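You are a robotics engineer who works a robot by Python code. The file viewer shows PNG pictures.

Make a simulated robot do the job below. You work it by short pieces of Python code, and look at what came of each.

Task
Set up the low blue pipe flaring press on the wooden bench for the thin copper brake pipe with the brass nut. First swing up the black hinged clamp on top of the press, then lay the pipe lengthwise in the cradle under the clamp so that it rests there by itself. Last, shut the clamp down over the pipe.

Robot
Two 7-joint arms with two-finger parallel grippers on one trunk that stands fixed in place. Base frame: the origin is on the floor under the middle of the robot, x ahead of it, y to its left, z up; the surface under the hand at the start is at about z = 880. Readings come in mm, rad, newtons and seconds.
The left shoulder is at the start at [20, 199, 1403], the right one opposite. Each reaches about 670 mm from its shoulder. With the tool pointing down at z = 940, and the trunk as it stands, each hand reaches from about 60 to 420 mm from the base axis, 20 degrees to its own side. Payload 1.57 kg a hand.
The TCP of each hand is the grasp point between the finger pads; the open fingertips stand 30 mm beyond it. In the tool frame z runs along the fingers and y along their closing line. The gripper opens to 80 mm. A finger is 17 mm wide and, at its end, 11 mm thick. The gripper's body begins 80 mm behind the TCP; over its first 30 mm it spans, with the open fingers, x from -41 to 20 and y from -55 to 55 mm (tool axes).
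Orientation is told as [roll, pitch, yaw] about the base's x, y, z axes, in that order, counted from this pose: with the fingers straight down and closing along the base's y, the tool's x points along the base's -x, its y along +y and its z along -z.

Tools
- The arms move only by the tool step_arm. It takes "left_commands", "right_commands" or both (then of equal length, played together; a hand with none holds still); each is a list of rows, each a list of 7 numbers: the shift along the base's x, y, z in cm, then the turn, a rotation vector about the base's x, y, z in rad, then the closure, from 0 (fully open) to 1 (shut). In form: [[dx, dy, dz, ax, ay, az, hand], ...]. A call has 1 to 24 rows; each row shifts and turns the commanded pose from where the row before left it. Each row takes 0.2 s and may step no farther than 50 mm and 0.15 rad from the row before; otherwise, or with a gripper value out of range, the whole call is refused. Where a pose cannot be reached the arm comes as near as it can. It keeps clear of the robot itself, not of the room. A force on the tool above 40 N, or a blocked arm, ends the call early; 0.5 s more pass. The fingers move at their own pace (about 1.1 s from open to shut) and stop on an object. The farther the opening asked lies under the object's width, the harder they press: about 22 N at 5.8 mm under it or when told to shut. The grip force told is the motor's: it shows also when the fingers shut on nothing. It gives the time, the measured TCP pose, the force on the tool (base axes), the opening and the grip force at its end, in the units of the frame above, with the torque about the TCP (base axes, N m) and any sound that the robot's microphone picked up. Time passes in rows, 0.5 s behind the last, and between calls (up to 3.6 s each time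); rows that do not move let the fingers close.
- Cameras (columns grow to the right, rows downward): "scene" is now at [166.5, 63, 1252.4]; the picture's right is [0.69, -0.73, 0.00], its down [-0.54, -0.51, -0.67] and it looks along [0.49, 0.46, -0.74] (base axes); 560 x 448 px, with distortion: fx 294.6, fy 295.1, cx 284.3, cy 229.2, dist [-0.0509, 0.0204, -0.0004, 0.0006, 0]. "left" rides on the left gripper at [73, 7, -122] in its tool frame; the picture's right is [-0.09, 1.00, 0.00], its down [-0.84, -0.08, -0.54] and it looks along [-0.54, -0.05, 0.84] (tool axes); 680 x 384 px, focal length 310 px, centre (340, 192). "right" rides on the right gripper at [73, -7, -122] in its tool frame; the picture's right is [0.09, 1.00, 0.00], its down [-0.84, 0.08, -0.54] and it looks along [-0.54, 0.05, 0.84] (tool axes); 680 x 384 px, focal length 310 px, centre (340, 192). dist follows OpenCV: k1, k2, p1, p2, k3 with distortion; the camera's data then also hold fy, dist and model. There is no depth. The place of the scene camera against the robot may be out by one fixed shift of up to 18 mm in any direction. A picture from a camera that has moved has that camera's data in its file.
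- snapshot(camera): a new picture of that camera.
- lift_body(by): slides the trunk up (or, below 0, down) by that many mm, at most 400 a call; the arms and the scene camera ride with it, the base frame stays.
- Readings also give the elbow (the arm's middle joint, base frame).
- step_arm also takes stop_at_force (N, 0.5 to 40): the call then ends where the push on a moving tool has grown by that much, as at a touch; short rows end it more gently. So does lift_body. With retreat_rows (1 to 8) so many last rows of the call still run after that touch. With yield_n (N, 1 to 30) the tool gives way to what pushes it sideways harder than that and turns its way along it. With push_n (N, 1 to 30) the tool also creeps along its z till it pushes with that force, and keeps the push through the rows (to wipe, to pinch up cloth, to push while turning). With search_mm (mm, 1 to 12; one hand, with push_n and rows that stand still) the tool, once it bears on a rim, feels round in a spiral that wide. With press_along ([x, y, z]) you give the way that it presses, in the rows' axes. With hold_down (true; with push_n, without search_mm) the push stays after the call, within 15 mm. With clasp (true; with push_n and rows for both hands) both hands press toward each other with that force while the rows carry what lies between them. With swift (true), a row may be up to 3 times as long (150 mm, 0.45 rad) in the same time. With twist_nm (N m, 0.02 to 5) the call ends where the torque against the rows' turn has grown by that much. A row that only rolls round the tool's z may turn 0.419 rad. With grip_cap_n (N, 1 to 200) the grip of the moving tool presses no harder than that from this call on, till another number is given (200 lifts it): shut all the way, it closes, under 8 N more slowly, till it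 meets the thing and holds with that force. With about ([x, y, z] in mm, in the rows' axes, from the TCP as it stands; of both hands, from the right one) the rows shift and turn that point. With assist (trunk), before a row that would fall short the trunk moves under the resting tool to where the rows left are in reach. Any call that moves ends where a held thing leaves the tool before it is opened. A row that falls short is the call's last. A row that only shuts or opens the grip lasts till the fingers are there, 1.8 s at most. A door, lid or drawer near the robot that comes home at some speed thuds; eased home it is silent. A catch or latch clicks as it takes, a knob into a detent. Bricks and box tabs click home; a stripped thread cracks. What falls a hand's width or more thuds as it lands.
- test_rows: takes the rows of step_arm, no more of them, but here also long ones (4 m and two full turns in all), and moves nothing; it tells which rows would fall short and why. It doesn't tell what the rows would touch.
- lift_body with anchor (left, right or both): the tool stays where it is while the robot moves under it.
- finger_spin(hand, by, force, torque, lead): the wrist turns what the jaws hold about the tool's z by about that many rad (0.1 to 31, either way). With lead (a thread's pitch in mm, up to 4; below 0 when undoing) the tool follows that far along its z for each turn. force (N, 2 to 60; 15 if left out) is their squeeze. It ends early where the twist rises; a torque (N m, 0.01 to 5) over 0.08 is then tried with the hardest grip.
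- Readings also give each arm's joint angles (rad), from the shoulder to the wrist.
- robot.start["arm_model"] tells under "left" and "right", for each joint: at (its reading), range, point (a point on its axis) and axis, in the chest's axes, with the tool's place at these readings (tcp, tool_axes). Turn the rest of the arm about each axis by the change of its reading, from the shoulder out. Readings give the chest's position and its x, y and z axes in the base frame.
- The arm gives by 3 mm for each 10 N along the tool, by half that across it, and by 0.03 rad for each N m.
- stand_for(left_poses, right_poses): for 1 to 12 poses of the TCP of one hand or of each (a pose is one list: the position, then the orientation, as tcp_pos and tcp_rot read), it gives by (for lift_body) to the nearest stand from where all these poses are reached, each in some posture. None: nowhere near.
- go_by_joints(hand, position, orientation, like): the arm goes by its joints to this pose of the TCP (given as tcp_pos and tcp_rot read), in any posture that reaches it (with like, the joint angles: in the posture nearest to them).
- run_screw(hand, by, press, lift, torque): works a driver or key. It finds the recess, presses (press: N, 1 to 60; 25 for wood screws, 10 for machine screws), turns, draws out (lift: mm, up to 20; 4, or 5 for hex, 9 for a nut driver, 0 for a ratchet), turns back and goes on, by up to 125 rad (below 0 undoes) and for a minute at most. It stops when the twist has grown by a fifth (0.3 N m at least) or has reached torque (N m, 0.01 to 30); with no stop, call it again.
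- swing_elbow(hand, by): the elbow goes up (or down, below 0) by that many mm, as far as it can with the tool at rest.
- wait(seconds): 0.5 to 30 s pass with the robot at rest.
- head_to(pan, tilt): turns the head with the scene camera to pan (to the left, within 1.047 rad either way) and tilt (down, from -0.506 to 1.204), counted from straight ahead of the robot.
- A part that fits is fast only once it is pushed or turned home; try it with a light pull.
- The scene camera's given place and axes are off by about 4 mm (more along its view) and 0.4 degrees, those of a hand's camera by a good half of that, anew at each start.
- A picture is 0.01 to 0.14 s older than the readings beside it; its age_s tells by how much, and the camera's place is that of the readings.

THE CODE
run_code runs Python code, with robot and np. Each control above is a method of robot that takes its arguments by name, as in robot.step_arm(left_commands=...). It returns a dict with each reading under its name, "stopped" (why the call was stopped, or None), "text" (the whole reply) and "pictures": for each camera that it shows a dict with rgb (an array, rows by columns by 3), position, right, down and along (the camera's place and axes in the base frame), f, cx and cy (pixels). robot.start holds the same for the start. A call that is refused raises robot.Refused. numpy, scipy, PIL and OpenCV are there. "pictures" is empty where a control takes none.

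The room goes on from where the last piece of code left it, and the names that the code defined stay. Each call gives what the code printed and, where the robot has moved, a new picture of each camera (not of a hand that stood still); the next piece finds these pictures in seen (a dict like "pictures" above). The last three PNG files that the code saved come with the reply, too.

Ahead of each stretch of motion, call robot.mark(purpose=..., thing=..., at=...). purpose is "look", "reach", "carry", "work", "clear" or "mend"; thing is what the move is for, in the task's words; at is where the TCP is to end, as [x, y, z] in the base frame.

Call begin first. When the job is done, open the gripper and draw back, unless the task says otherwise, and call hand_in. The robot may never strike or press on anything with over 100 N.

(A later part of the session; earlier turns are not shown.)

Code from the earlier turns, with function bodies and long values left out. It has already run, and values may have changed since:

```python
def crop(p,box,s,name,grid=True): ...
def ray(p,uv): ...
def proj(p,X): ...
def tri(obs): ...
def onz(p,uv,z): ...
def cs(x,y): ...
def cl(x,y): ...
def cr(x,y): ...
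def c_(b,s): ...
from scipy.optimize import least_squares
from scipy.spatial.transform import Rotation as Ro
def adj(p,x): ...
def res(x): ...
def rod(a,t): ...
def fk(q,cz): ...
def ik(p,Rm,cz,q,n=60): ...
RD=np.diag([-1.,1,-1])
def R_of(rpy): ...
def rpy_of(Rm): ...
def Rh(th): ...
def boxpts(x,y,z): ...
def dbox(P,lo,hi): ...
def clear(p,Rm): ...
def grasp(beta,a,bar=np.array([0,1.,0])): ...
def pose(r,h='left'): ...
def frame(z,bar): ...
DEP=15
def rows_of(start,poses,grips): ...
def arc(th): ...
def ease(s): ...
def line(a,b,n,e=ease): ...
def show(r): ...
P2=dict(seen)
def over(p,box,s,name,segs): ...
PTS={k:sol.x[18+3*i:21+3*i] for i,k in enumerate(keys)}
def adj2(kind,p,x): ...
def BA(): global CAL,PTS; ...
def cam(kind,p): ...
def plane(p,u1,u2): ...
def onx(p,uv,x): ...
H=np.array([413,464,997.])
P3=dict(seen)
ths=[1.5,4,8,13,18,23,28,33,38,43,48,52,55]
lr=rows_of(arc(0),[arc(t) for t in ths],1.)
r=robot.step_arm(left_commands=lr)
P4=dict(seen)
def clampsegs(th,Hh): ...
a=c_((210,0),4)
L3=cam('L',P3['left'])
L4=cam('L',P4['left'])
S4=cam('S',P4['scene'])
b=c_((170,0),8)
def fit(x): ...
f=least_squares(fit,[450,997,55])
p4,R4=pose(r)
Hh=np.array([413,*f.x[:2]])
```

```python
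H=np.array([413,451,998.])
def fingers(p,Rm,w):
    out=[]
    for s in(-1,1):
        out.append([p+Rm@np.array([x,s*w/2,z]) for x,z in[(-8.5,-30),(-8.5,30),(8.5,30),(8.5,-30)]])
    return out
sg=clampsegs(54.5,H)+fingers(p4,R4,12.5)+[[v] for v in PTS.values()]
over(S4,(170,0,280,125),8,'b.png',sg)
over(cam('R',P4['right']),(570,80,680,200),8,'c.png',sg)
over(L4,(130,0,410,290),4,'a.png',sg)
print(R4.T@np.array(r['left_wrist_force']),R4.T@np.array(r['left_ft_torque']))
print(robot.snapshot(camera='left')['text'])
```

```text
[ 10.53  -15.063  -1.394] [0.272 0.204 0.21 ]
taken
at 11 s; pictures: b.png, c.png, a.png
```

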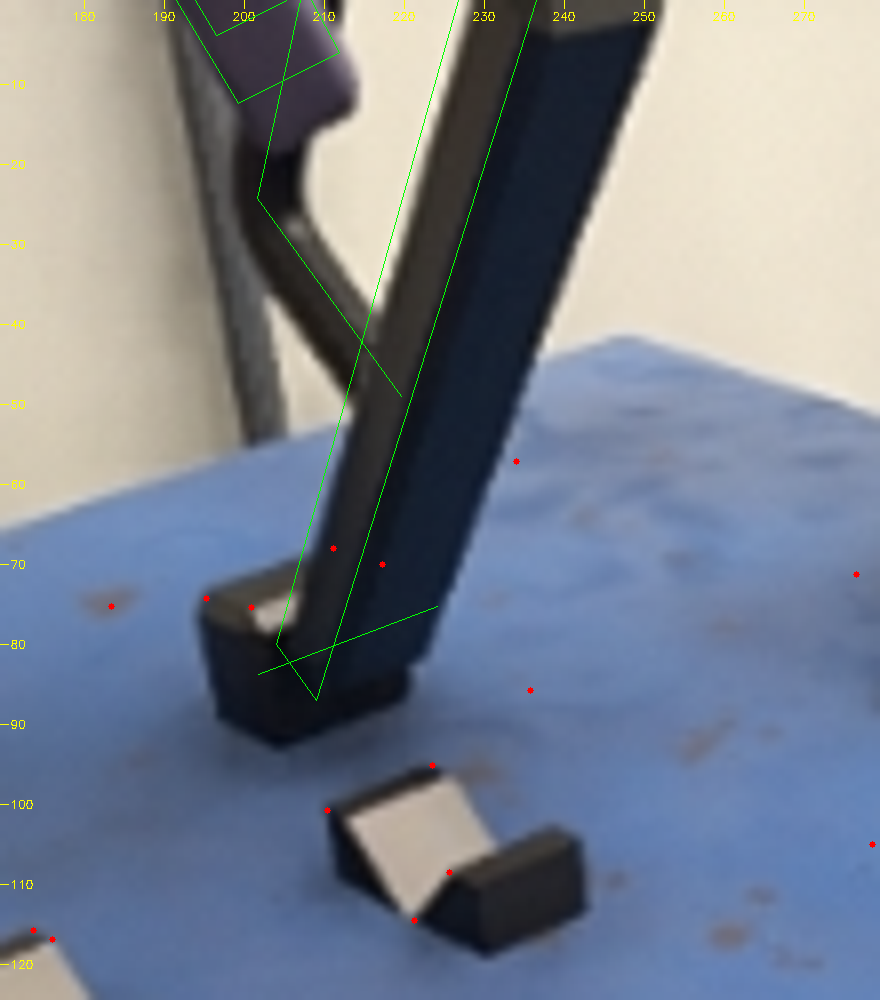

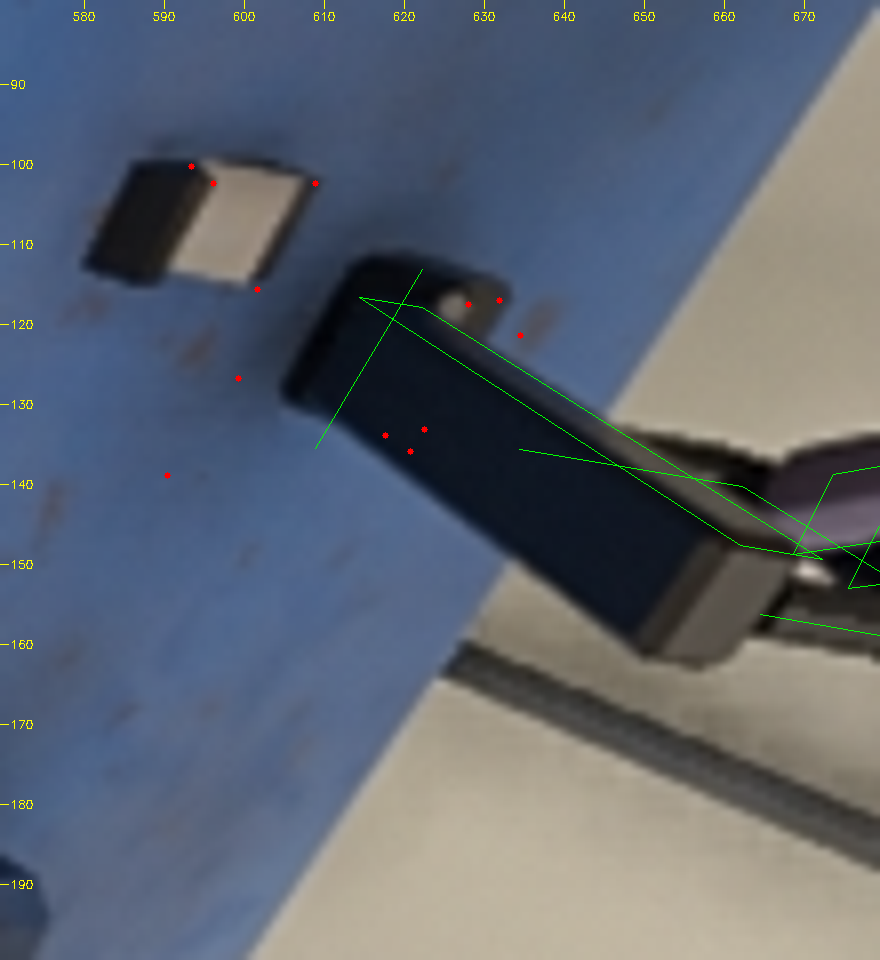

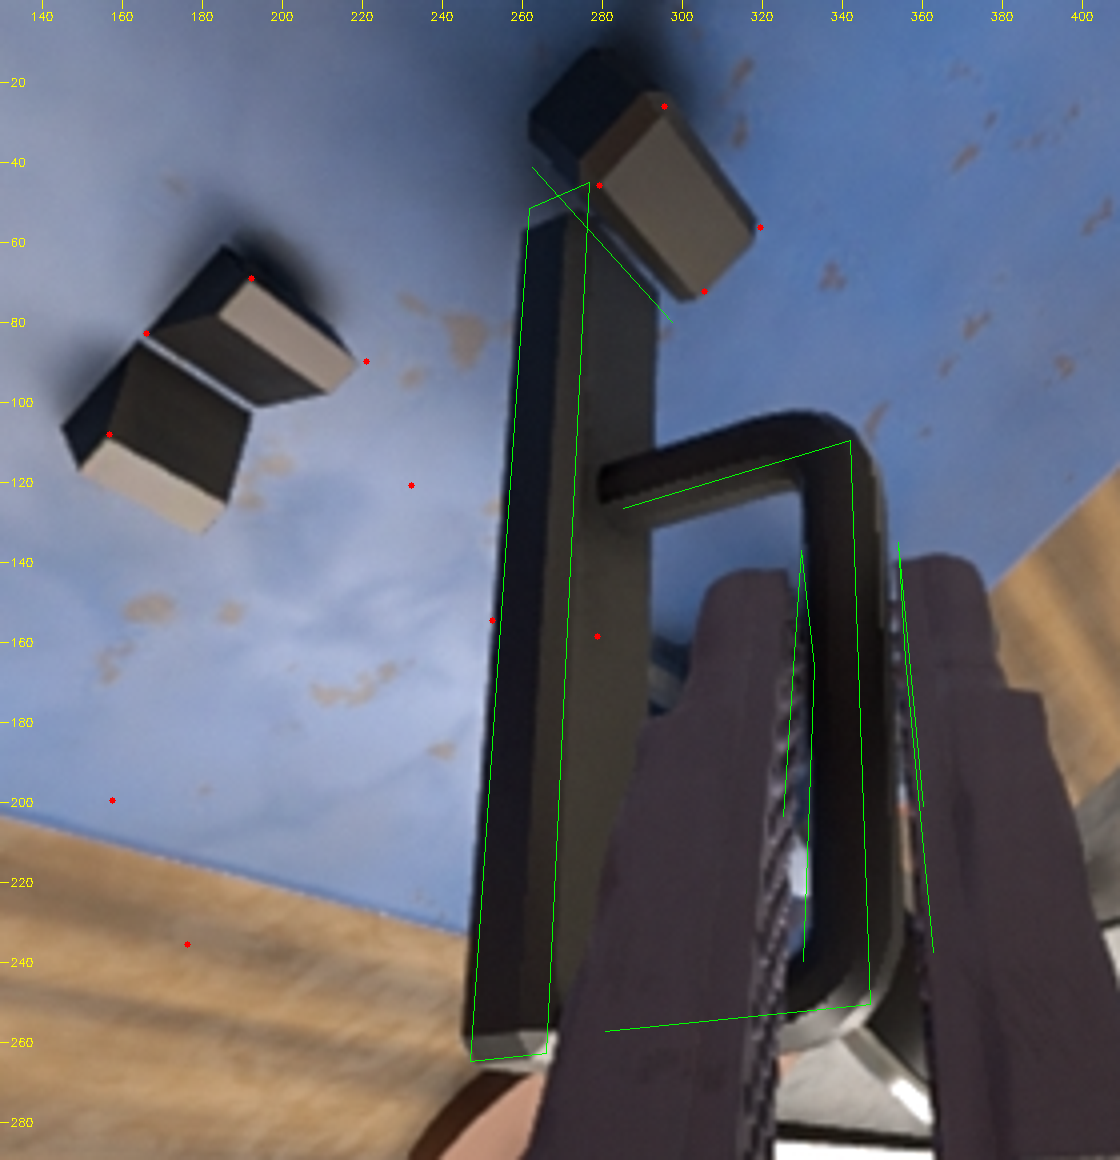

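```python
print(r['text'][200:])
Hn=H.copy();H=np.array([413,464,997.]);cmd=arc(55);H=Hn
DEP=10;B0=np.array([413,359,1041.])
tg=arc(54.5)
robot.mark(purpose='mend',thing='black hinged clamp',at=tg[0].tolist())
lr=rows_of(cmd,line(cmd,tg,4)+[tg,tg],1-19/80)
r=robot.step_arm(left_commands=lr);print(r['text']);print(tg[0],rpy_of(tg[1]));cmd=tg
```

```text
ce: 10.8
left_joint angles: [1.223, 1.471, -1.426, 1.847, 0.899, -0.974, 0.058]
left_elbow: [68.2, 434.8, 1319.7]
right_tcp_pos: [338.9, -130.9, 1195.5]
right_tcp_rot: [0.349, 0.001, 0.001]
right_wrist_force: [0.2, 0.1, -0.4]
right_ft_torque: [-0.03, -0.03, 0.04]
right_grip_width: 80.1
right_gripper_force: 0.1
right_joint angles: [1.438, 0.82, -1.14, 1.801, -1.386, 1.623, -2.145]
right_elbow: [199.1, -357.3, 1318.2]
left joints allow a turn about the tool's z of: [2.967, -2.967]
trunk travel left (down, up): [-708.0, 532.0]
chest position: [-1.6, -1.8, 1333.4]
chest axes: [[1.0, 0.0, -0.0031], [0.0, 1.0, -0.0015], [0.0031, 0.0015, 1.0]]
head pan, tilt: [0.757, 0.838]
time: 12.6
left_tcp_pos: [406.4, 430.1, 1105.2]
left_tcp_rot: [0.621, -0.36, -0.671]
left_wrist_force: [0.8, 0.9, 0.2]
left_mean force: [0.82, -0.09, -0.44]
left_ft_torque: [0.03, -0.02, -0.01]
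left_grip_width: 19.0
left_gripper_force: 0.0
left_joint angles: [1.196, 1.435, -1.436, 1.831, 0.822, -0.949, 0.12]
left_elbow: [77.8, 429.3, 1317.9]
right_tcp_pos: [341.6, -130.3, 1197.3]
right_tcp_rot: [0.352, -0.001, 0.0]
right_wrist_force: [1.4, 0.8, -0.2]
right_mean force: [0.37, -0.22, 0.03]
right_ft_torque: [0.0, -0.03, 0.03]
right_grip_width: 80.1
right_gripper_force: 0.1
right_joint angles: [1.438, 0.82, -1.14, 1.801, -1.388, 1.623, -2.145]
right_elbow: [199.1, -357.3, 1318.2]
left joints allow a turn about the tool's z of: [3.142, -2.793]
trunk travel left (down, up): [-708.0, 532.0]
chest position: [-0.5, 0.5, 1333.3]
chest axes: [[1.0, 0.0, 0.0], [0.0, 1.0, 0.0], [0.0, 0.0, 1.0]]
head pan, tilt: [0.757, 0.838]
[ 407.133  429.838 1105.487] [ 0.62  -0.359 -0.676]
at 13 s; pictures: scene, left
```

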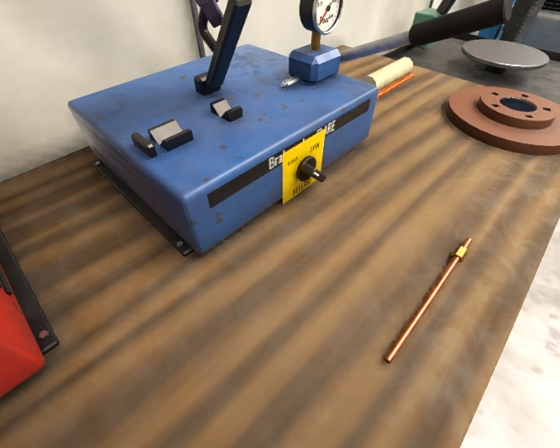

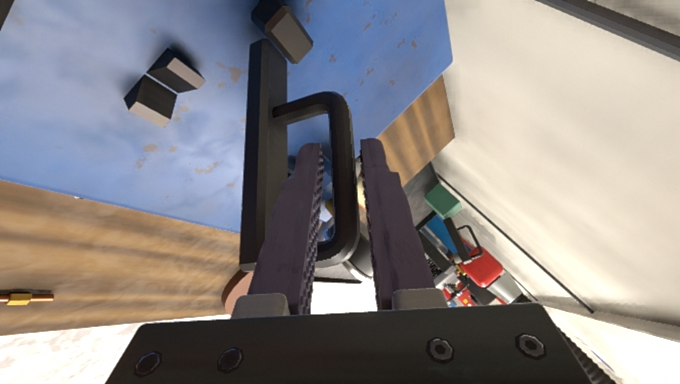

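```python
P5=dict(seen)
robot.mark(purpose='work',thing='black hinged clamp',at=arc(92)[0].tolist())
ths=list(np.linspace(54.5,92,16)[1:])
lr=rows_of(cmd,[arc(t) for t in ths],1-19/80)
r=robot.step_arm(left_commands=lr,stop_at_force=16);show(r);cmd=arc(92);print(cmd[0],rpy_of(cmd[1]));print([l for l in r['text'].split('\n') if not l.startswith(('left','right','chest','trunk','head'))])
```

```text
{'stopped': None, 'time': 16.0, 'left_tcp_pos': [405.5, 488.7, 1095.1], 'left_tcp_rot': [-0.048, -0.684, 0.278], 'left_wrist_force': [-4.2, -14.3, 2.9], 'left_ft_torque': [0.1, -0.06, -0.17], 'left_grip_width': 21.7, 'left_gripper_force': 6.2, 'left_joint angles': [1.121, 1.485, -1.388, 1.477, 1.354, -0.634, 0.372], 'chest position': [0.3, -1.1, 1333.2]}
[ 406.811  495.839 1096.182] [-0.044 -0.685  0.283]
['time: 16.0']
at 16 s; pictures: scene, left
```

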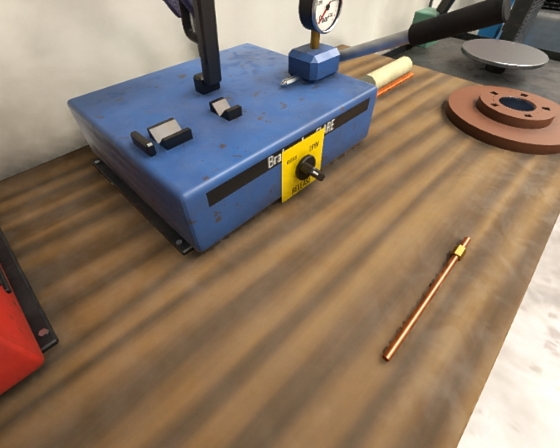

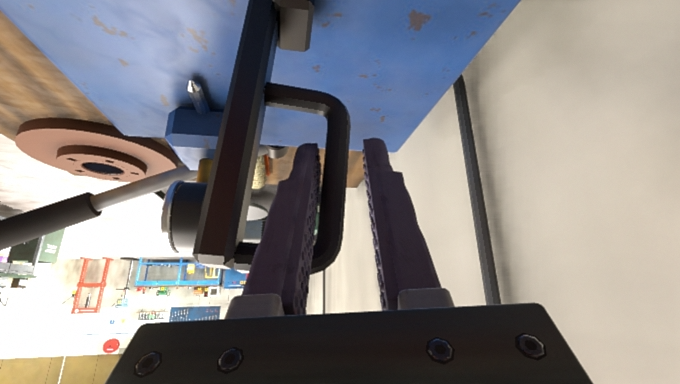

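```python
P6=dict(seen)
L6=cam('L',P6['left']);S6=cam('S',P6['scene'])
over(L6,(170,0,420,290),4,'a.png',clampsegs(84,H)+[[v] for v in PTS.values()])
over(S6,(160,0,280,125),8,'b.png',clampsegs(84,H))
over(cam('L',P5['left']),(170,0,420,290),4,'c.png',clampsegs(54.5,H))
```

```text
at 16 s; pictures: a.png, b.png, c.png
```

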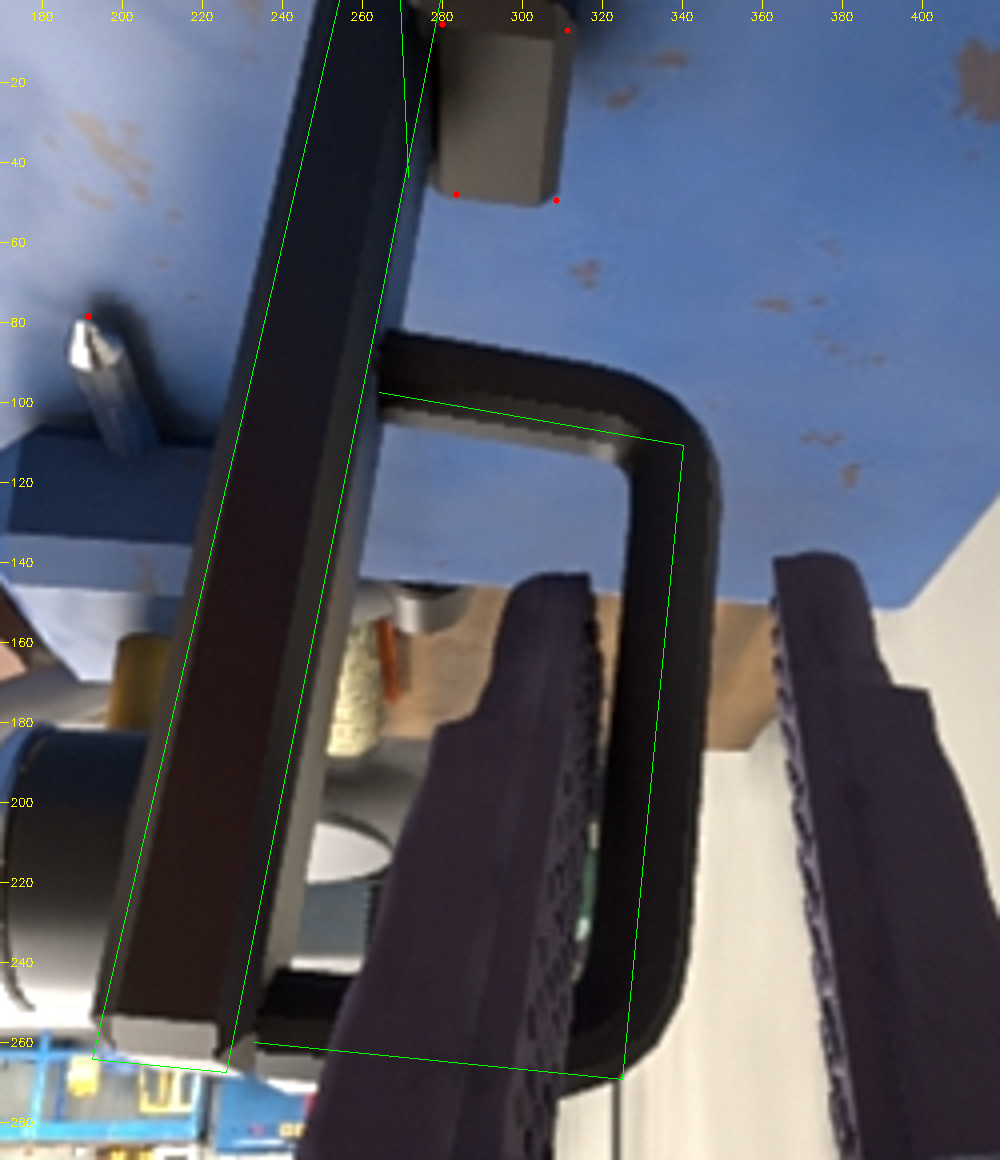

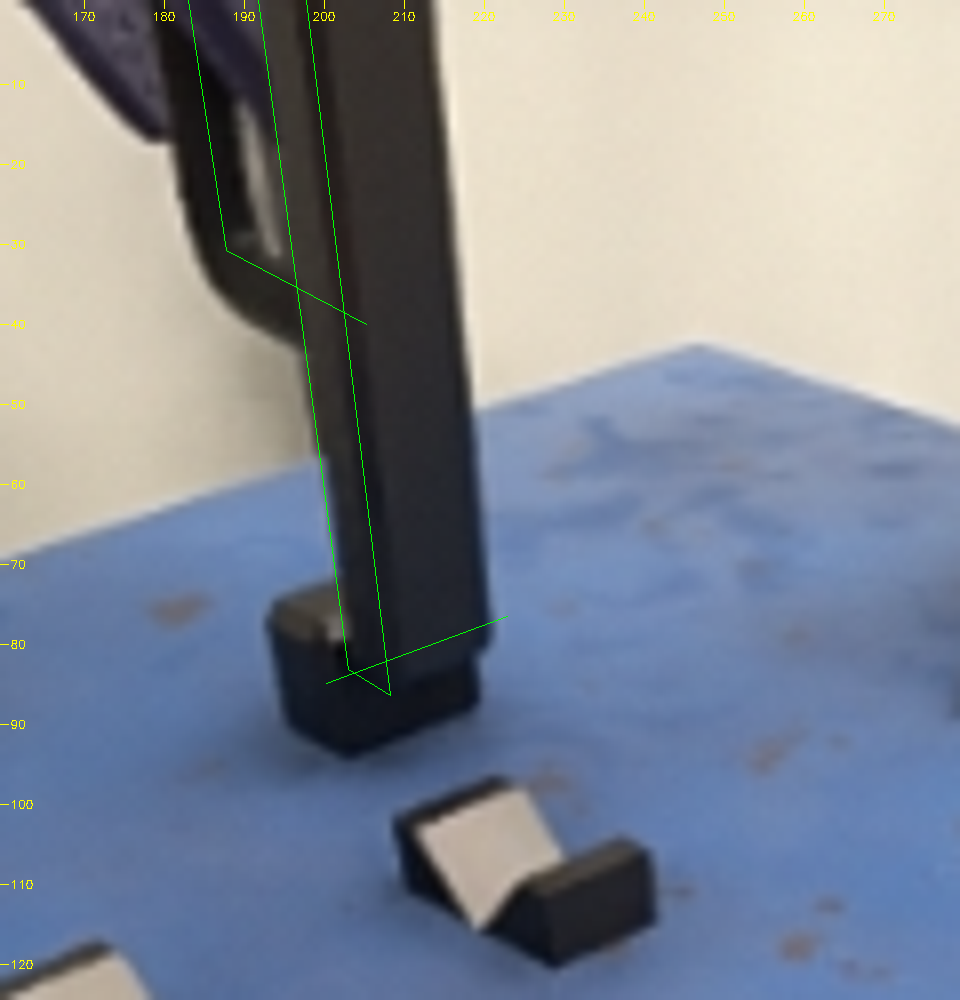

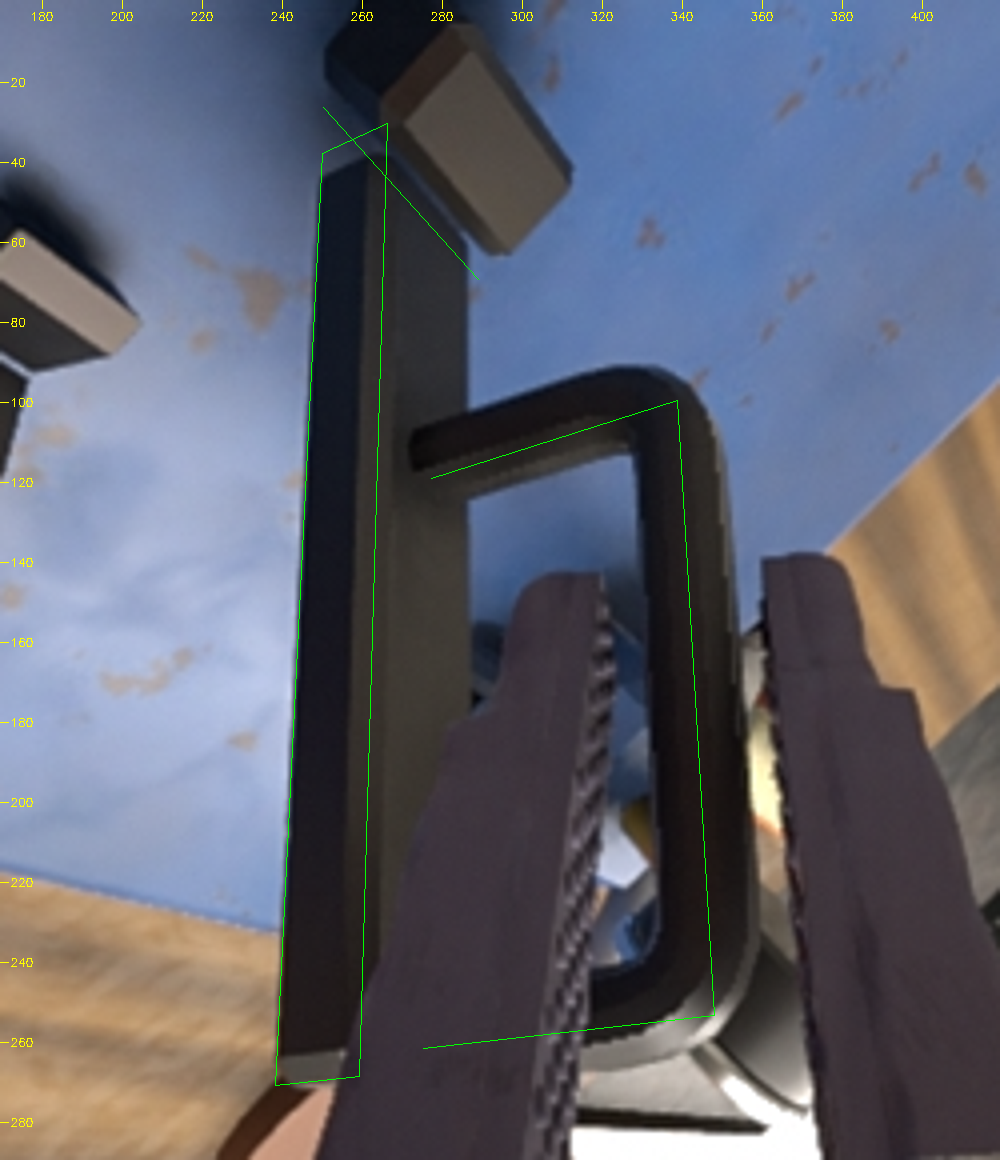

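```python
ths=[92.8,93.6,94.4,95.2,96,97,98,99,100,101,102,103,104]
robot.mark(purpose='work',thing='black hinged clamp',at=arc(ths[-1])[0].tolist())
lr=rows_of(cmd,[arc(t) for t in ths],1-19/80)
def extra(r):print([l for l in r['text'].split('\n') if not l.startswith(('left_','right','chest','trunk','head'))])
r=robot.step_arm(left_commands=lr,stop_at_force=5);show(r);cmd=arc(ths[-1]);print(cmd[0],rpy_of(cmd[1]));extra(r)
```

```text
{'stopped': "stopped in row 3 (left hand): the force on the tool changed by as much as was asked; the commanded pose now lies on the row's line, as far along as the tool got", 'time': 17.2, 'left_tcp_pos': [407.8, 488.4, 1093.7], 'left_tcp_rot': [-0.086, -0.68, 0.323], 'left_wrist_force': [0.2, -6.1, -2.9], 'left_ft_torque': [0.08, 0.02, -0.07], 'left_grip_width': 20.8, 'left_gripper_force': 3.1, 'left_joint angles': [1.115, 1.484, -1.382, 1.471, 1.37, -0.635, 0.393], 'chest position': [0.5, -0.8, 1333.0]}
[ 406.709  513.861 1084.557] [-0.277 -0.644  0.619]
['time: 17.2', "left joints allow a turn about the tool's z of: [3.316, -2.618]", "stopped in row 3 (left hand): the force on the tool changed by as much as was asked; the commanded pose now lies on the row's line, as far along as the tool got"]
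at 17 s; pictures: scene
```

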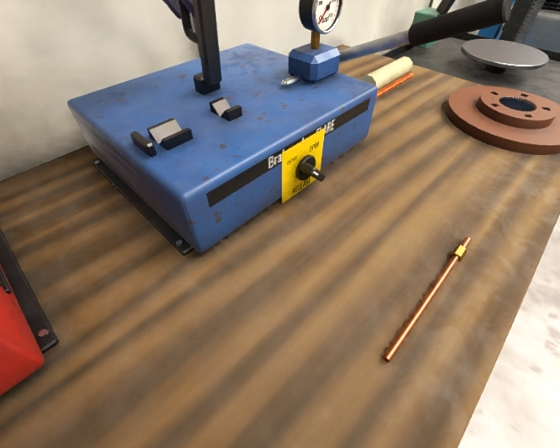

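```python
from scipy.interpolate import PchipInterpolator
def spline(wps,n,e=ease):
    Pp=np.array([w[0] for w in wps]);R0_=wps[0][1];RV=np.array([Ro.from_matrix(w[1]@R0_.T).as_rotvec() for w in wps])
    d=np.r_[0,np.cumsum(np.maximum(np.linalg.norm(np.diff(Pp,axis=0),axis=1),300*np.linalg.norm(np.diff(RV,axis=0),axis=1)))]
    f=PchipInterpolator(d/d[-1],np.c_[Pp,RV]);out=[]
    for i in range(1,n+1):
        v=f(e(i/n));out.append((v[:3],Ro.from_rotvec(v[3:]).as_matrix()@R0_))
    return out
pm,Rm=pose(r);cmd=(pm+[0,3,1.3],Rm)
out=(pm+[-48,-12,30],Rm)
prep=(np.array([376,70,965.]),RD)
path1=[(pm+[-1,-2,1],Rm),(pm+[-4,-5,3],Rm),(pm+[-12,-6,8],Rm),(pm+[-24,-8,15],Rm),(pm+[-37,-10,23],Rm),out]
path2=spline([out,(np.array([352,420,1125.]),Ro.from_rotvec(Ro.from_matrix(RD@Rm.T).as_rotvec()*.15).as_matrix()@Rm),(np.array([362,240,1085.]),Ro.from_rotvec(Ro.from_matrix(RD@Rm.T).as_rotvec()*.65).as_matrix()@Rm),(np.array([375,90,1010.]),RD),prep],19)
l1=rows_of(cmd,path1,.6);l2=rows_of(out,path2,.6)
print(np.linalg.norm(np.array(l2)[:,:3],axis=1).max(),np.linalg.norm(np.array(l2)[:,3:6],axis=1).max())
t=robot.test_rows(left_commands=rows_of(cmd,[out]+path2+[(np.array([376,70,910.]),RD)],.6))['text'];print(t)
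if 'short' not in t:
    robot.mark(purpose='clear',thing='black hinged clamp',at=out[0].tolist())
    r=robot.step_arm(left_commands=l1);show(r)
    if r['stopped'] is None and np.linalg.norm(r['left_wrist_force'])<4:
        robot.mark(purpose='reach',thing='thin copper brake pipe',at=[376,70,911])
        r=robot.step_arm(left_commands=rows_of(pose(r),path2,.6));show(r);extra(r);cmd=prep
```

```text
3.755853140099014 0.07156422960880209
every row is in reach
{'stopped': None, 'time': 18.8, 'left_tcp_pos': [357.1, 475.7, 1125.4], 'left_tcp_rot': [-0.08, -0.686, 0.33], 'left_wrist_force': [-0.1, 0.7, 0.8], 'left_ft_torque': [-0.02, 0.02, -0.03], 'left_grip_width': 31.8, 'left_gripper_force': 0.0, 'left_joint angles': [1.11, 1.73, -1.361, 1.798, 1.297, -0.665, 0.545], 'chest position': [0.7, 0.4, 1332.5]}
{'stopped': None, 'time': 23.2, 'left_tcp_pos': [375.7, 72.2, 962.5], 'left_tcp_rot': [0.008, 0.0, 0.001], 'left_wrist_force': [-0.3, -0.6, 0.2], 'left_ft_torque': [-0.01, -0.03, -0.02], 'left_grip_width': 31.8, 'left_gripper_force': 0.1, 'left_joint angles': [1.091, 0.246, -1.466, 1.185, 1.14, -1.388, 0.956], 'chest position': [0.7, 0.4, 1333.0]}
['time: 23.2', "left joints allow a turn about the tool's z of: [4.014, -2.618]"]
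at 23 s; pictures: scene, left
```

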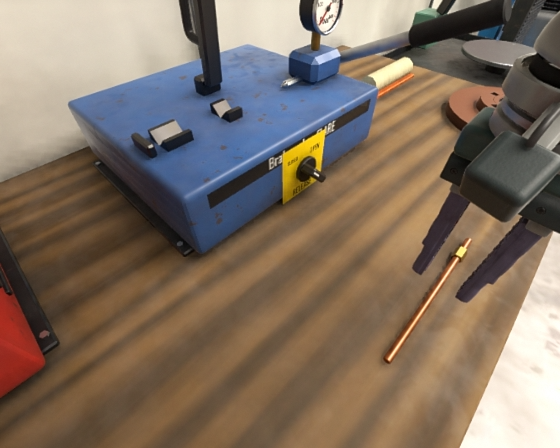

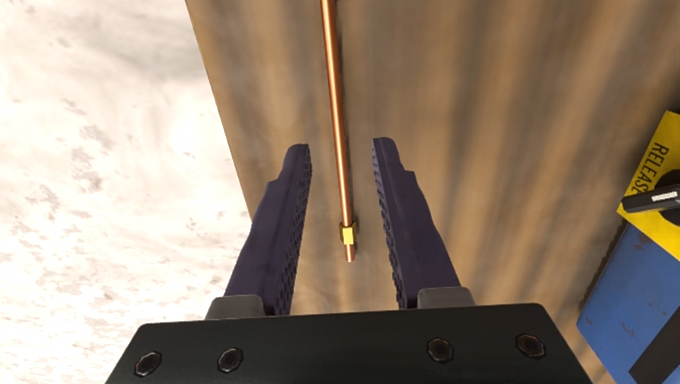

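```python
P7=dict(seen);L7=cam('L',P7['left']);S7=cam('S',P7['scene']);R7=cam('R',robot.snapshot(camera='right')['pictures']['right'])
sg=[[PTS['tail'],PTS['tip']],[PTS['nut']]]+fingers(*pose(r),31.8)
over(L7,(270,0,420,280),4,'a.png',sg)
over(S7,(370,220,510,375),7,'b.png',sg)
over(R7,(360,10,500,175),7,'c.png',sg)
```

```text
at 23 s; pictures: a.png, b.png, c.png
```

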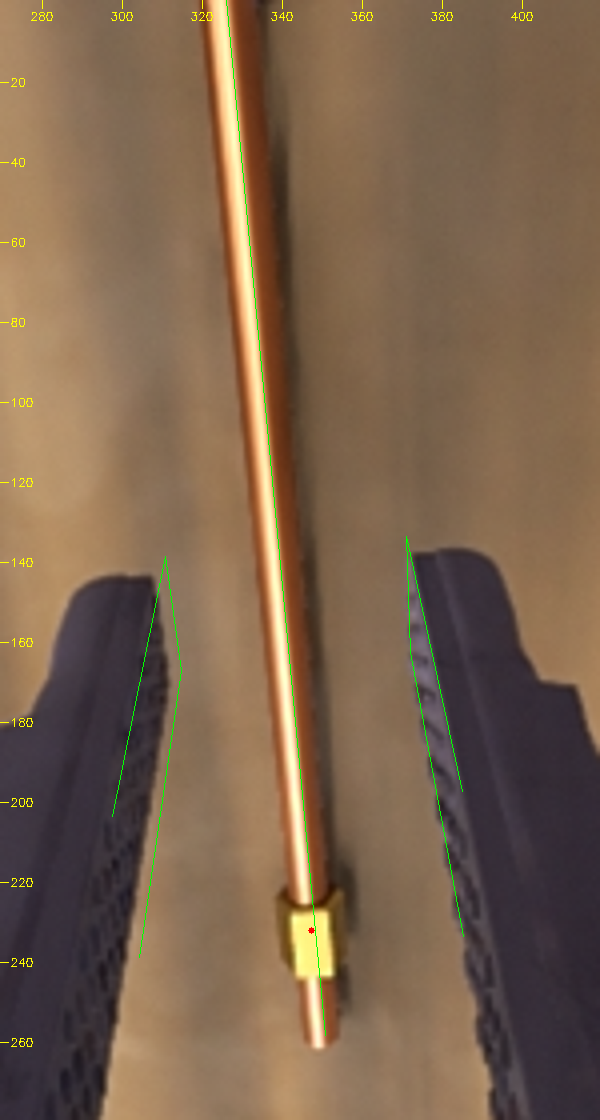

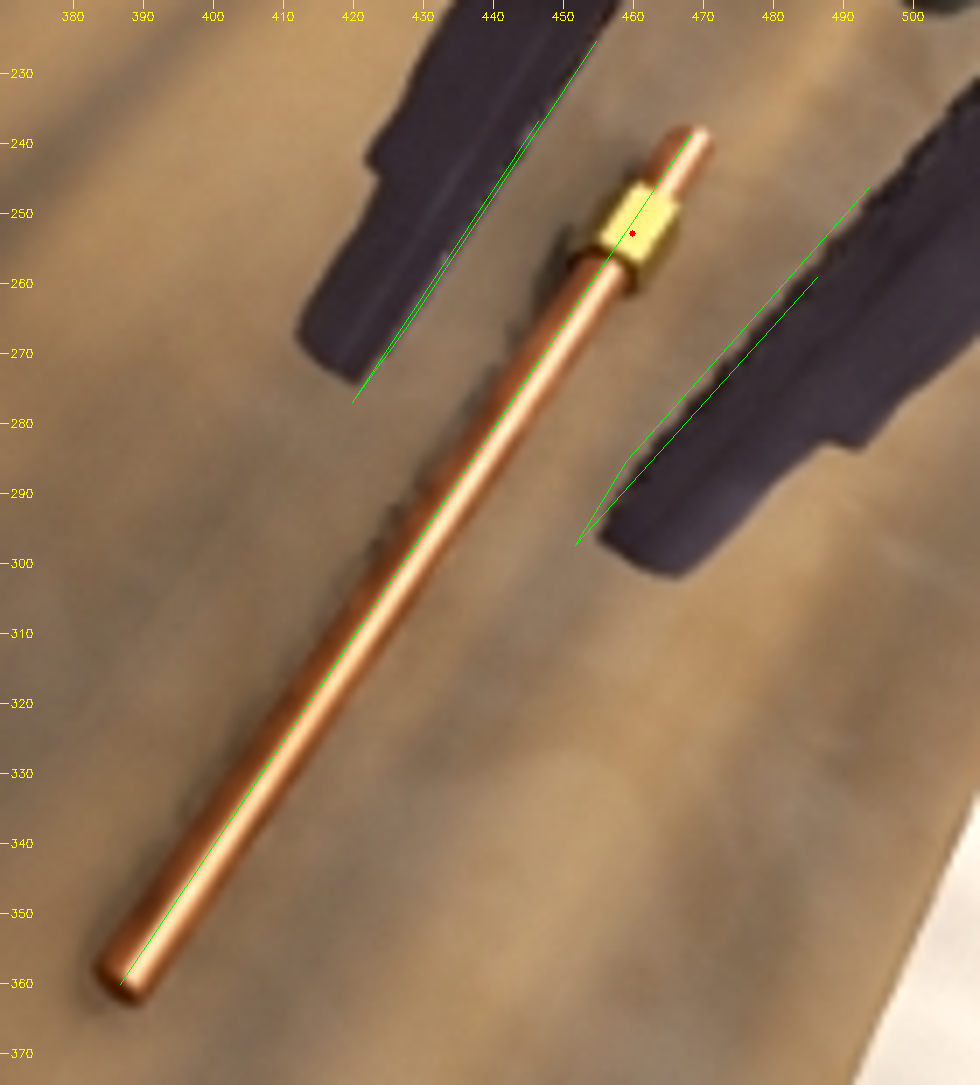

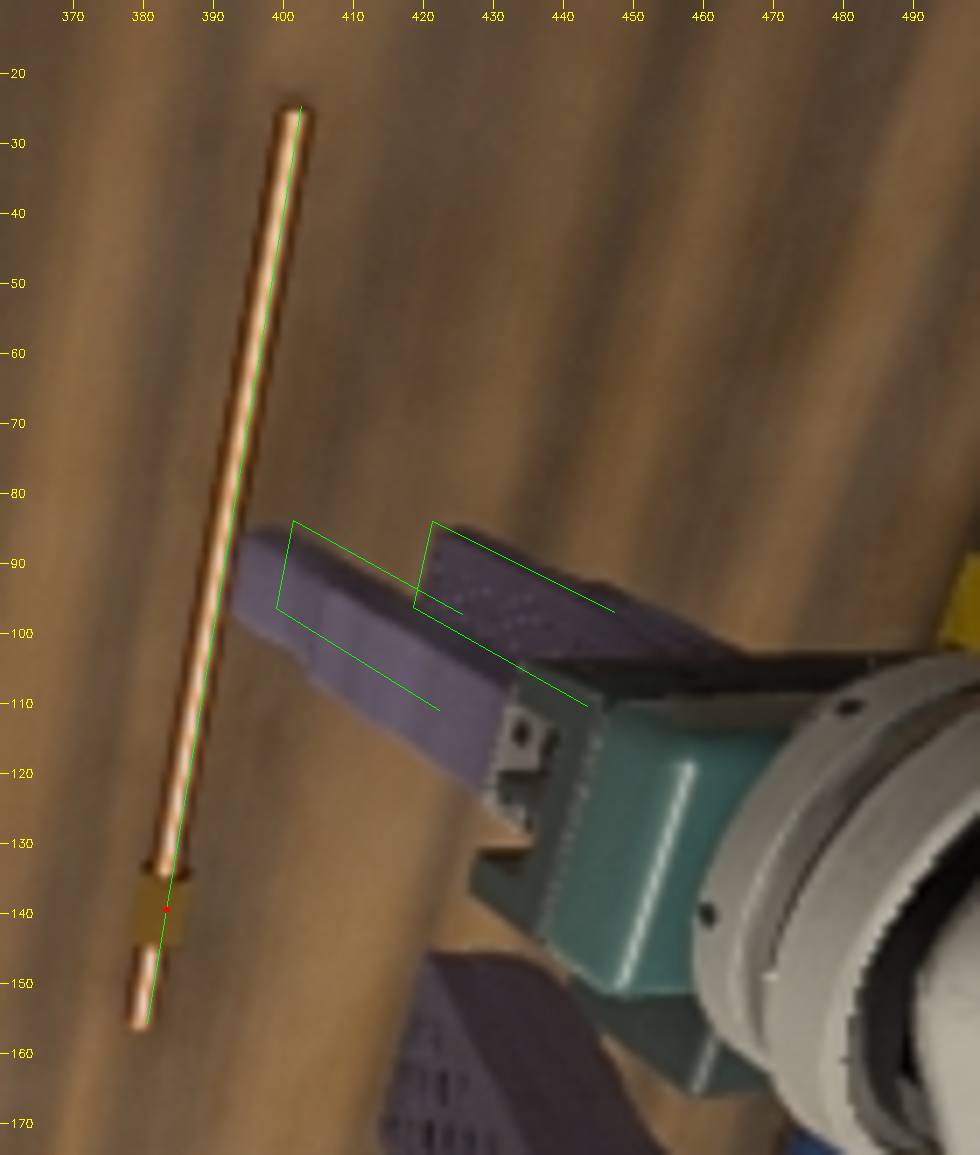

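```python
gp=(np.array([376.,69.7,910.8]),RD)
robot.mark(purpose='reach',thing='thin copper brake pipe',at=gp[0].tolist())
r=robot.step_arm(left_commands=rows_of(pose(r),line(pose(r),gp,7),.7));show(r)
if r['stopped'] is None and np.linalg.norm(r['left_wrist_force'])<5 and r['left_tcp_pos'][2]<912:
    r=robot.step_arm(left_commands=[[0,0,0,0,0,0,1.]],grip_cap_n=22);show(r);extra(r)
cmd=gp
```

```text
{'stopped': None, 'time': 25.0, 'left_tcp_pos': [377.7, 69.8, 911.9], 'left_tcp_rot': [-0.006, 0.005, 0.003], 'left_wrist_force': [0.4, 1.0, 0.0], 'left_ft_torque': [0.02, -0.01, -0.01], 'left_grip_width': 23.8, 'left_gripper_force': 0.2, 'left_joint angles': [0.997, 0.147, -1.477, 0.935, 1.107, -1.244, 0.84], 'chest position': [0.7, 0.4, 1333.0]}
{'stopped': None, 'time': 25.7, 'left_tcp_pos': [377.7, 69.7, 912.0], 'left_tcp_rot': [-0.006, 0.003, 0.003], 'left_wrist_force': [-0.4, 0.9, 0.0], 'left_ft_torque': [-0.01, 0.04, 0.0], 'left_grip_width': 6.7, 'left_gripper_force': 22.2, 'left_joint angles': [0.997, 0.147, -1.477, 0.935, 1.107, -1.244, 0.84], 'chest position': [0.7, 0.4, 1333.0]}
['time: 25.7', "left joints allow a turn about the tool's z of: [3.84, -2.269]"]
at 26 s; pictures: scene, left
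```

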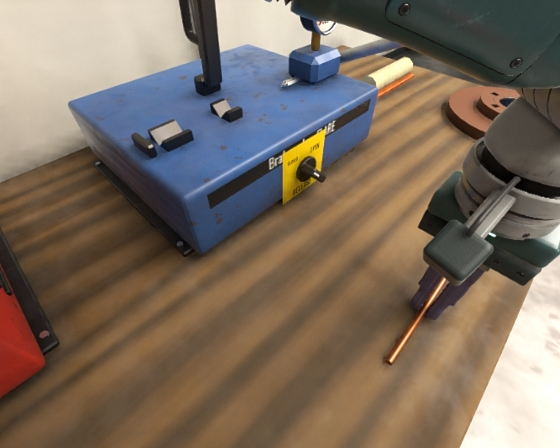

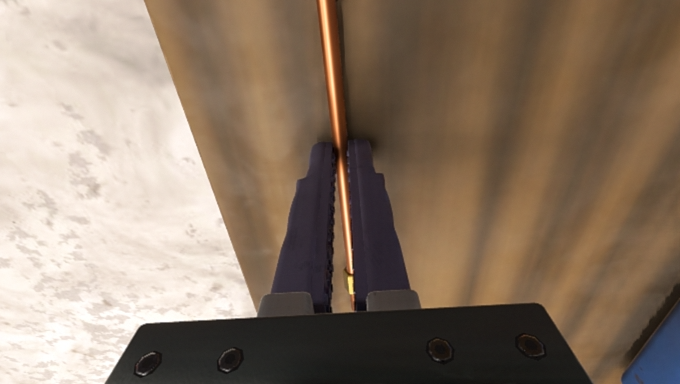

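```python
P8=dict(seen);r8=r
robot.mark(purpose='carry',thing='thin copper brake pipe',at=[358,389.6,1012])
r=robot.step_arm(left_commands=[[0,0,.3,0,0,0,1],[0,0,.7,0,0,0,1],[0,.2,1.1,0,0,0,1],[0,.5,1.2,0,0,0,1]]);show(r);extra(r)
```

```text
{'stopped': None, 'time': 27.0, 'left_tcp_pos': [377.9, 76.4, 945.8], 'left_tcp_rot': [-0.006, 0.005, 0.001], 'left_wrist_force': [-1.2, 0.0, -0.3], 'left_ft_torque': [0.0, 0.03, -0.03], 'left_grip_width': 6.6, 'left_gripper_force': 21.9, 'left_joint angles': [1.047, 0.236, -1.45, 1.117, 1.121, -1.342, 0.902], 'chest position': [0.7, 0.4, 1333.0]}
['time: 27.0', "left joints allow a turn about the tool's z of: [3.84, -2.793]"]
at 27 s; pictures: scene, left
```

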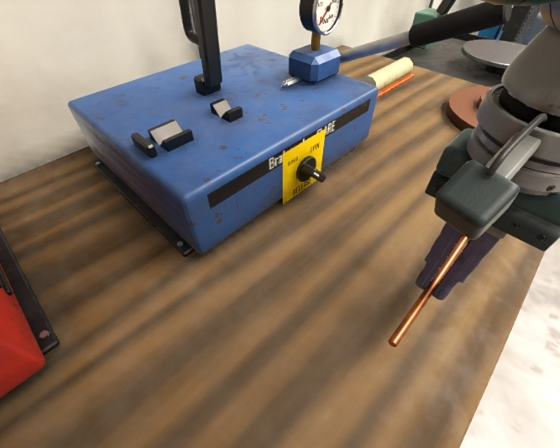

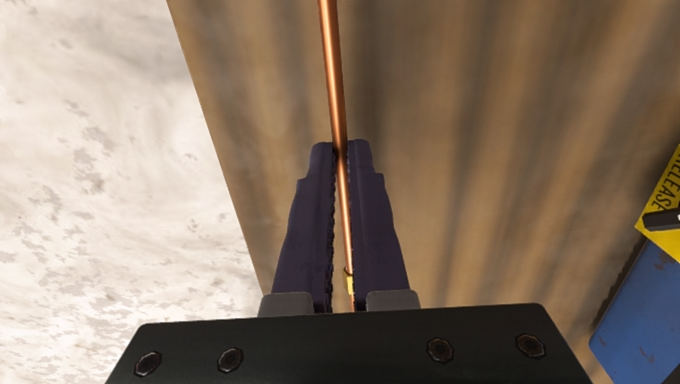

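```python
P9=dict(seen);S9=cam('S',P9['scene']);R9=cam('R',robot.snapshot(camera='right')['pictures']['right']);p9,R9m=pose(r)
def toolbox(p,Rm,x,y,z):
    o=[]
    for zz in z:o.append([p+Rm@np.array(v) for v in[(x[0],y[0],zz),(x[0],y[1],zz),(x[1],y[1],zz),(x[1],y[0],zz),(x[0],y[0],zz)]])
    return o
p8,R8m=pose(r8)
pipe_t=[R8m.T@(np.array(v)-p8) for v in[(300,69.7,884.6),(502,69.7,888)]]
sg=toolbox(p9,R9m,(-41,20),(-55,55),(-80,-110))+[[p9+R9m@v for v in pipe_t]]
over(R9,(380,0,620,260),4,'a.png',sg)
over(S9,(370,20,560,360),3,'b.png',sg)
crop(P2['right'],(600,40,680,170),8,'c.png')
```

```text
at 27 s; pictures: a.png, b.png, c.png
```

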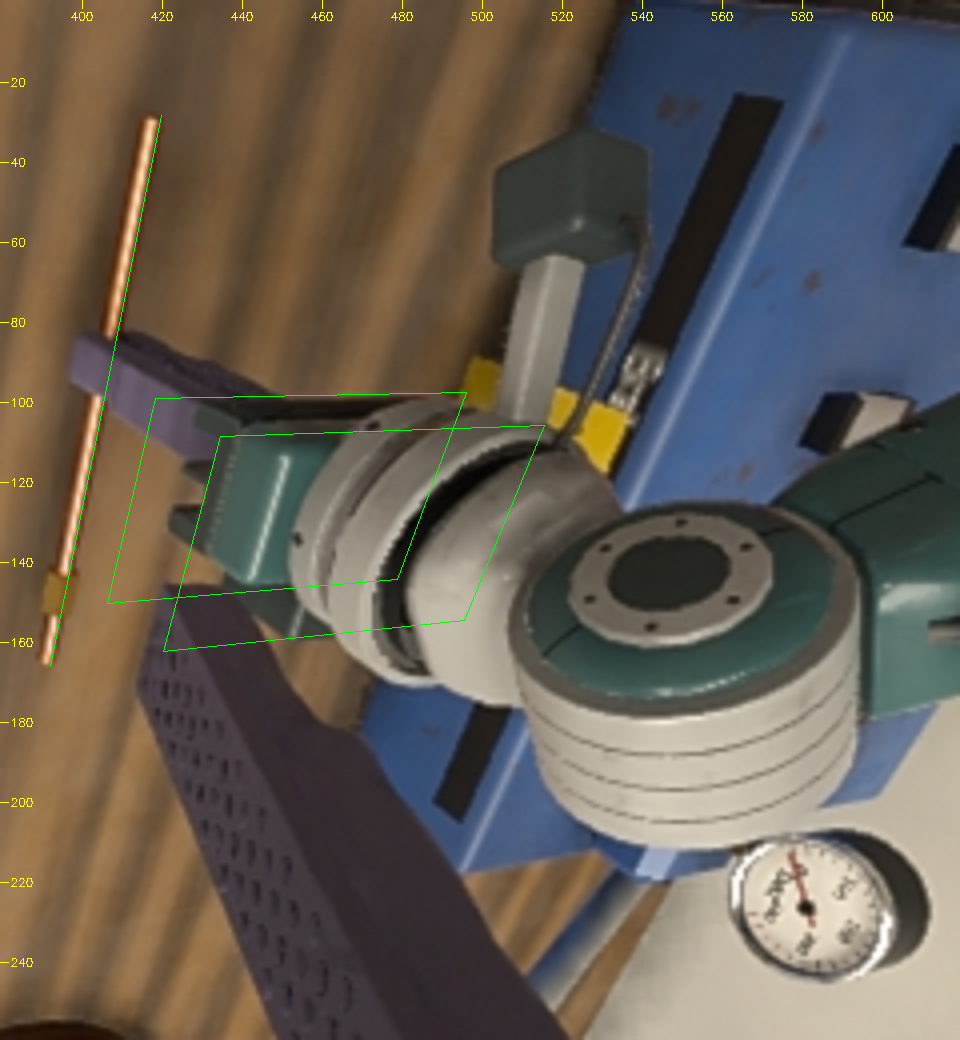

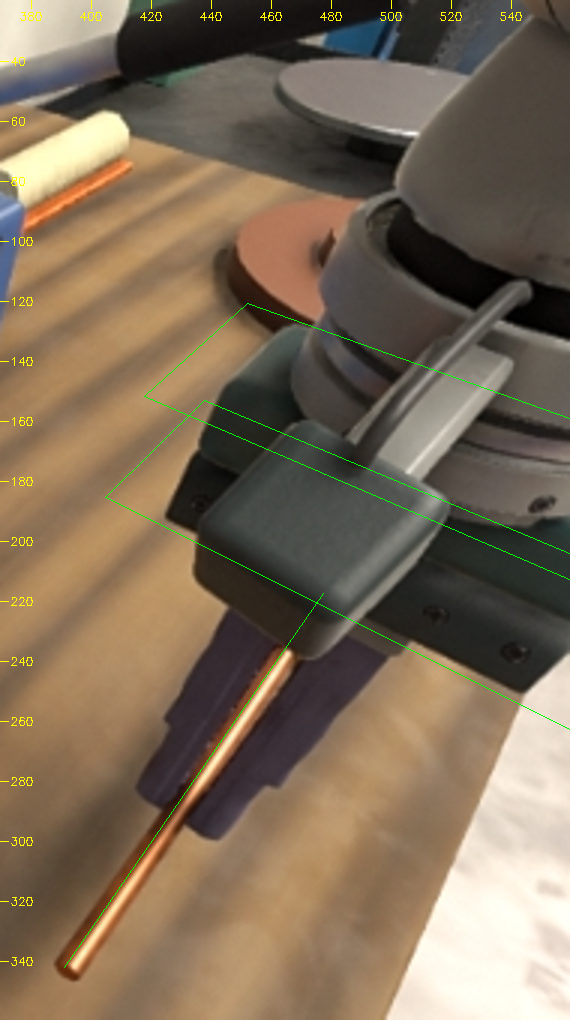

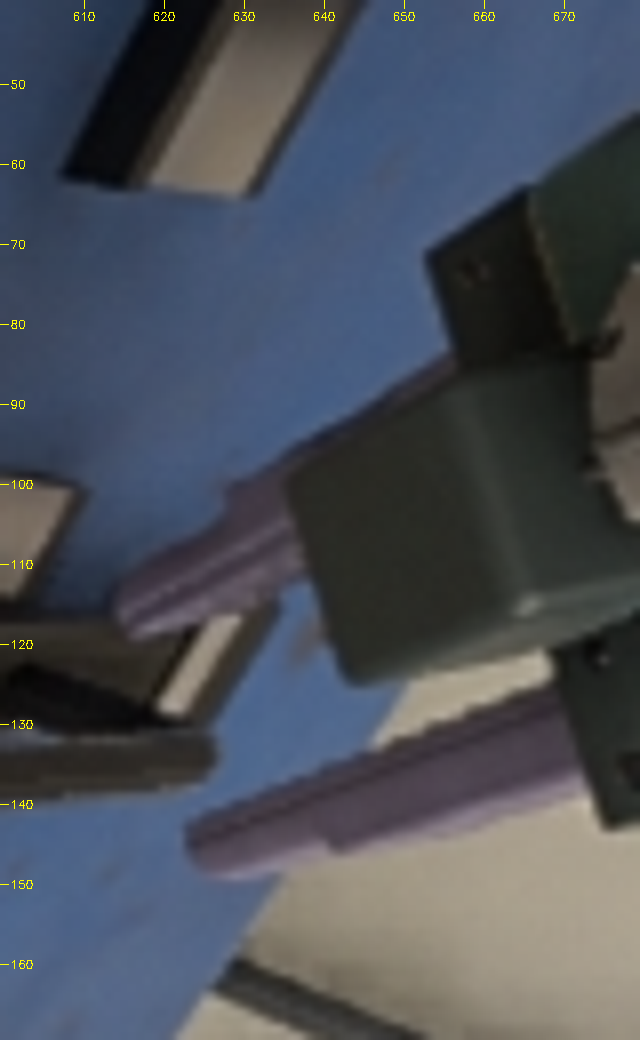

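```python
ab=(np.array([358.5,389.6,1036.]),RD)
path=spline([pose(r),(np.array([372,170,1020.]),RD),(np.array([362,290,1052.]),RD),(np.array([358.5,372,1048.]),RD),ab],18)
lr=rows_of(pose(r),path,1.)
t=robot.test_rows(left_commands=lr+[[0,0,-2.6,0,0,0,1]])['text'];print(t)
if 'short' not in t:
    r=robot.step_arm(left_commands=lr);show(r);extra(r)
```

```text
every row is in reach
{'stopped': None, 'time': 30.9, 'left_tcp_pos': [357.3, 391.2, 1035.5], 'left_tcp_rot': [0.0, 0.001, 0.0], 'left_wrist_force': [0.5, -0.5, -0.3], 'left_ft_torque': [0.0, 0.0, 0.0], 'left_grip_width': 6.6, 'left_gripper_force': 22.7, 'left_joint angles': [1.152, 1.117, -1.319, 1.307, 1.429, -1.4, 0.18], 'chest position': [0.7, 0.4, 1333.0]}
['time: 30.9', "left joints allow a turn about the tool's z of: [3.142, -2.793]"]
at 31 s; pictures: scene, left
```

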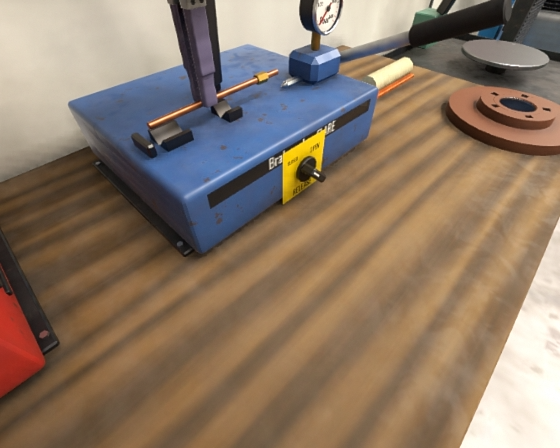

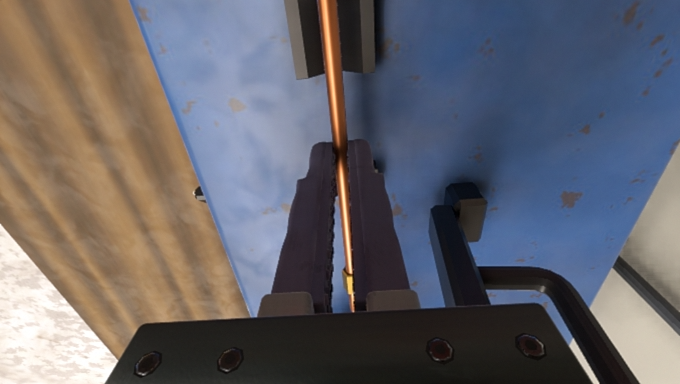

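```python
P10=dict(seen);S10=cam('S',P10['scene']);R10=cam('R',robot.snapshot(camera='right')['pictures']['right']);L10=cam('L',P10['left']);p10,R10m=pose(r)
sg=[[p10+R10m@v for v in pipe_t]]+[[PTS[k]] for k in PTS if k.startswith(('V','stop','ram','rust'))]
over(R10,(530,0,680,200),6,'a.png',sg)
over(S10,(120,50,310,170),7,'b.png',sg)
over(L10,(220,0,440,320),3,'c.png',sg)
```

```text
at 31 s; pictures: a.png, b.png, c.png
```

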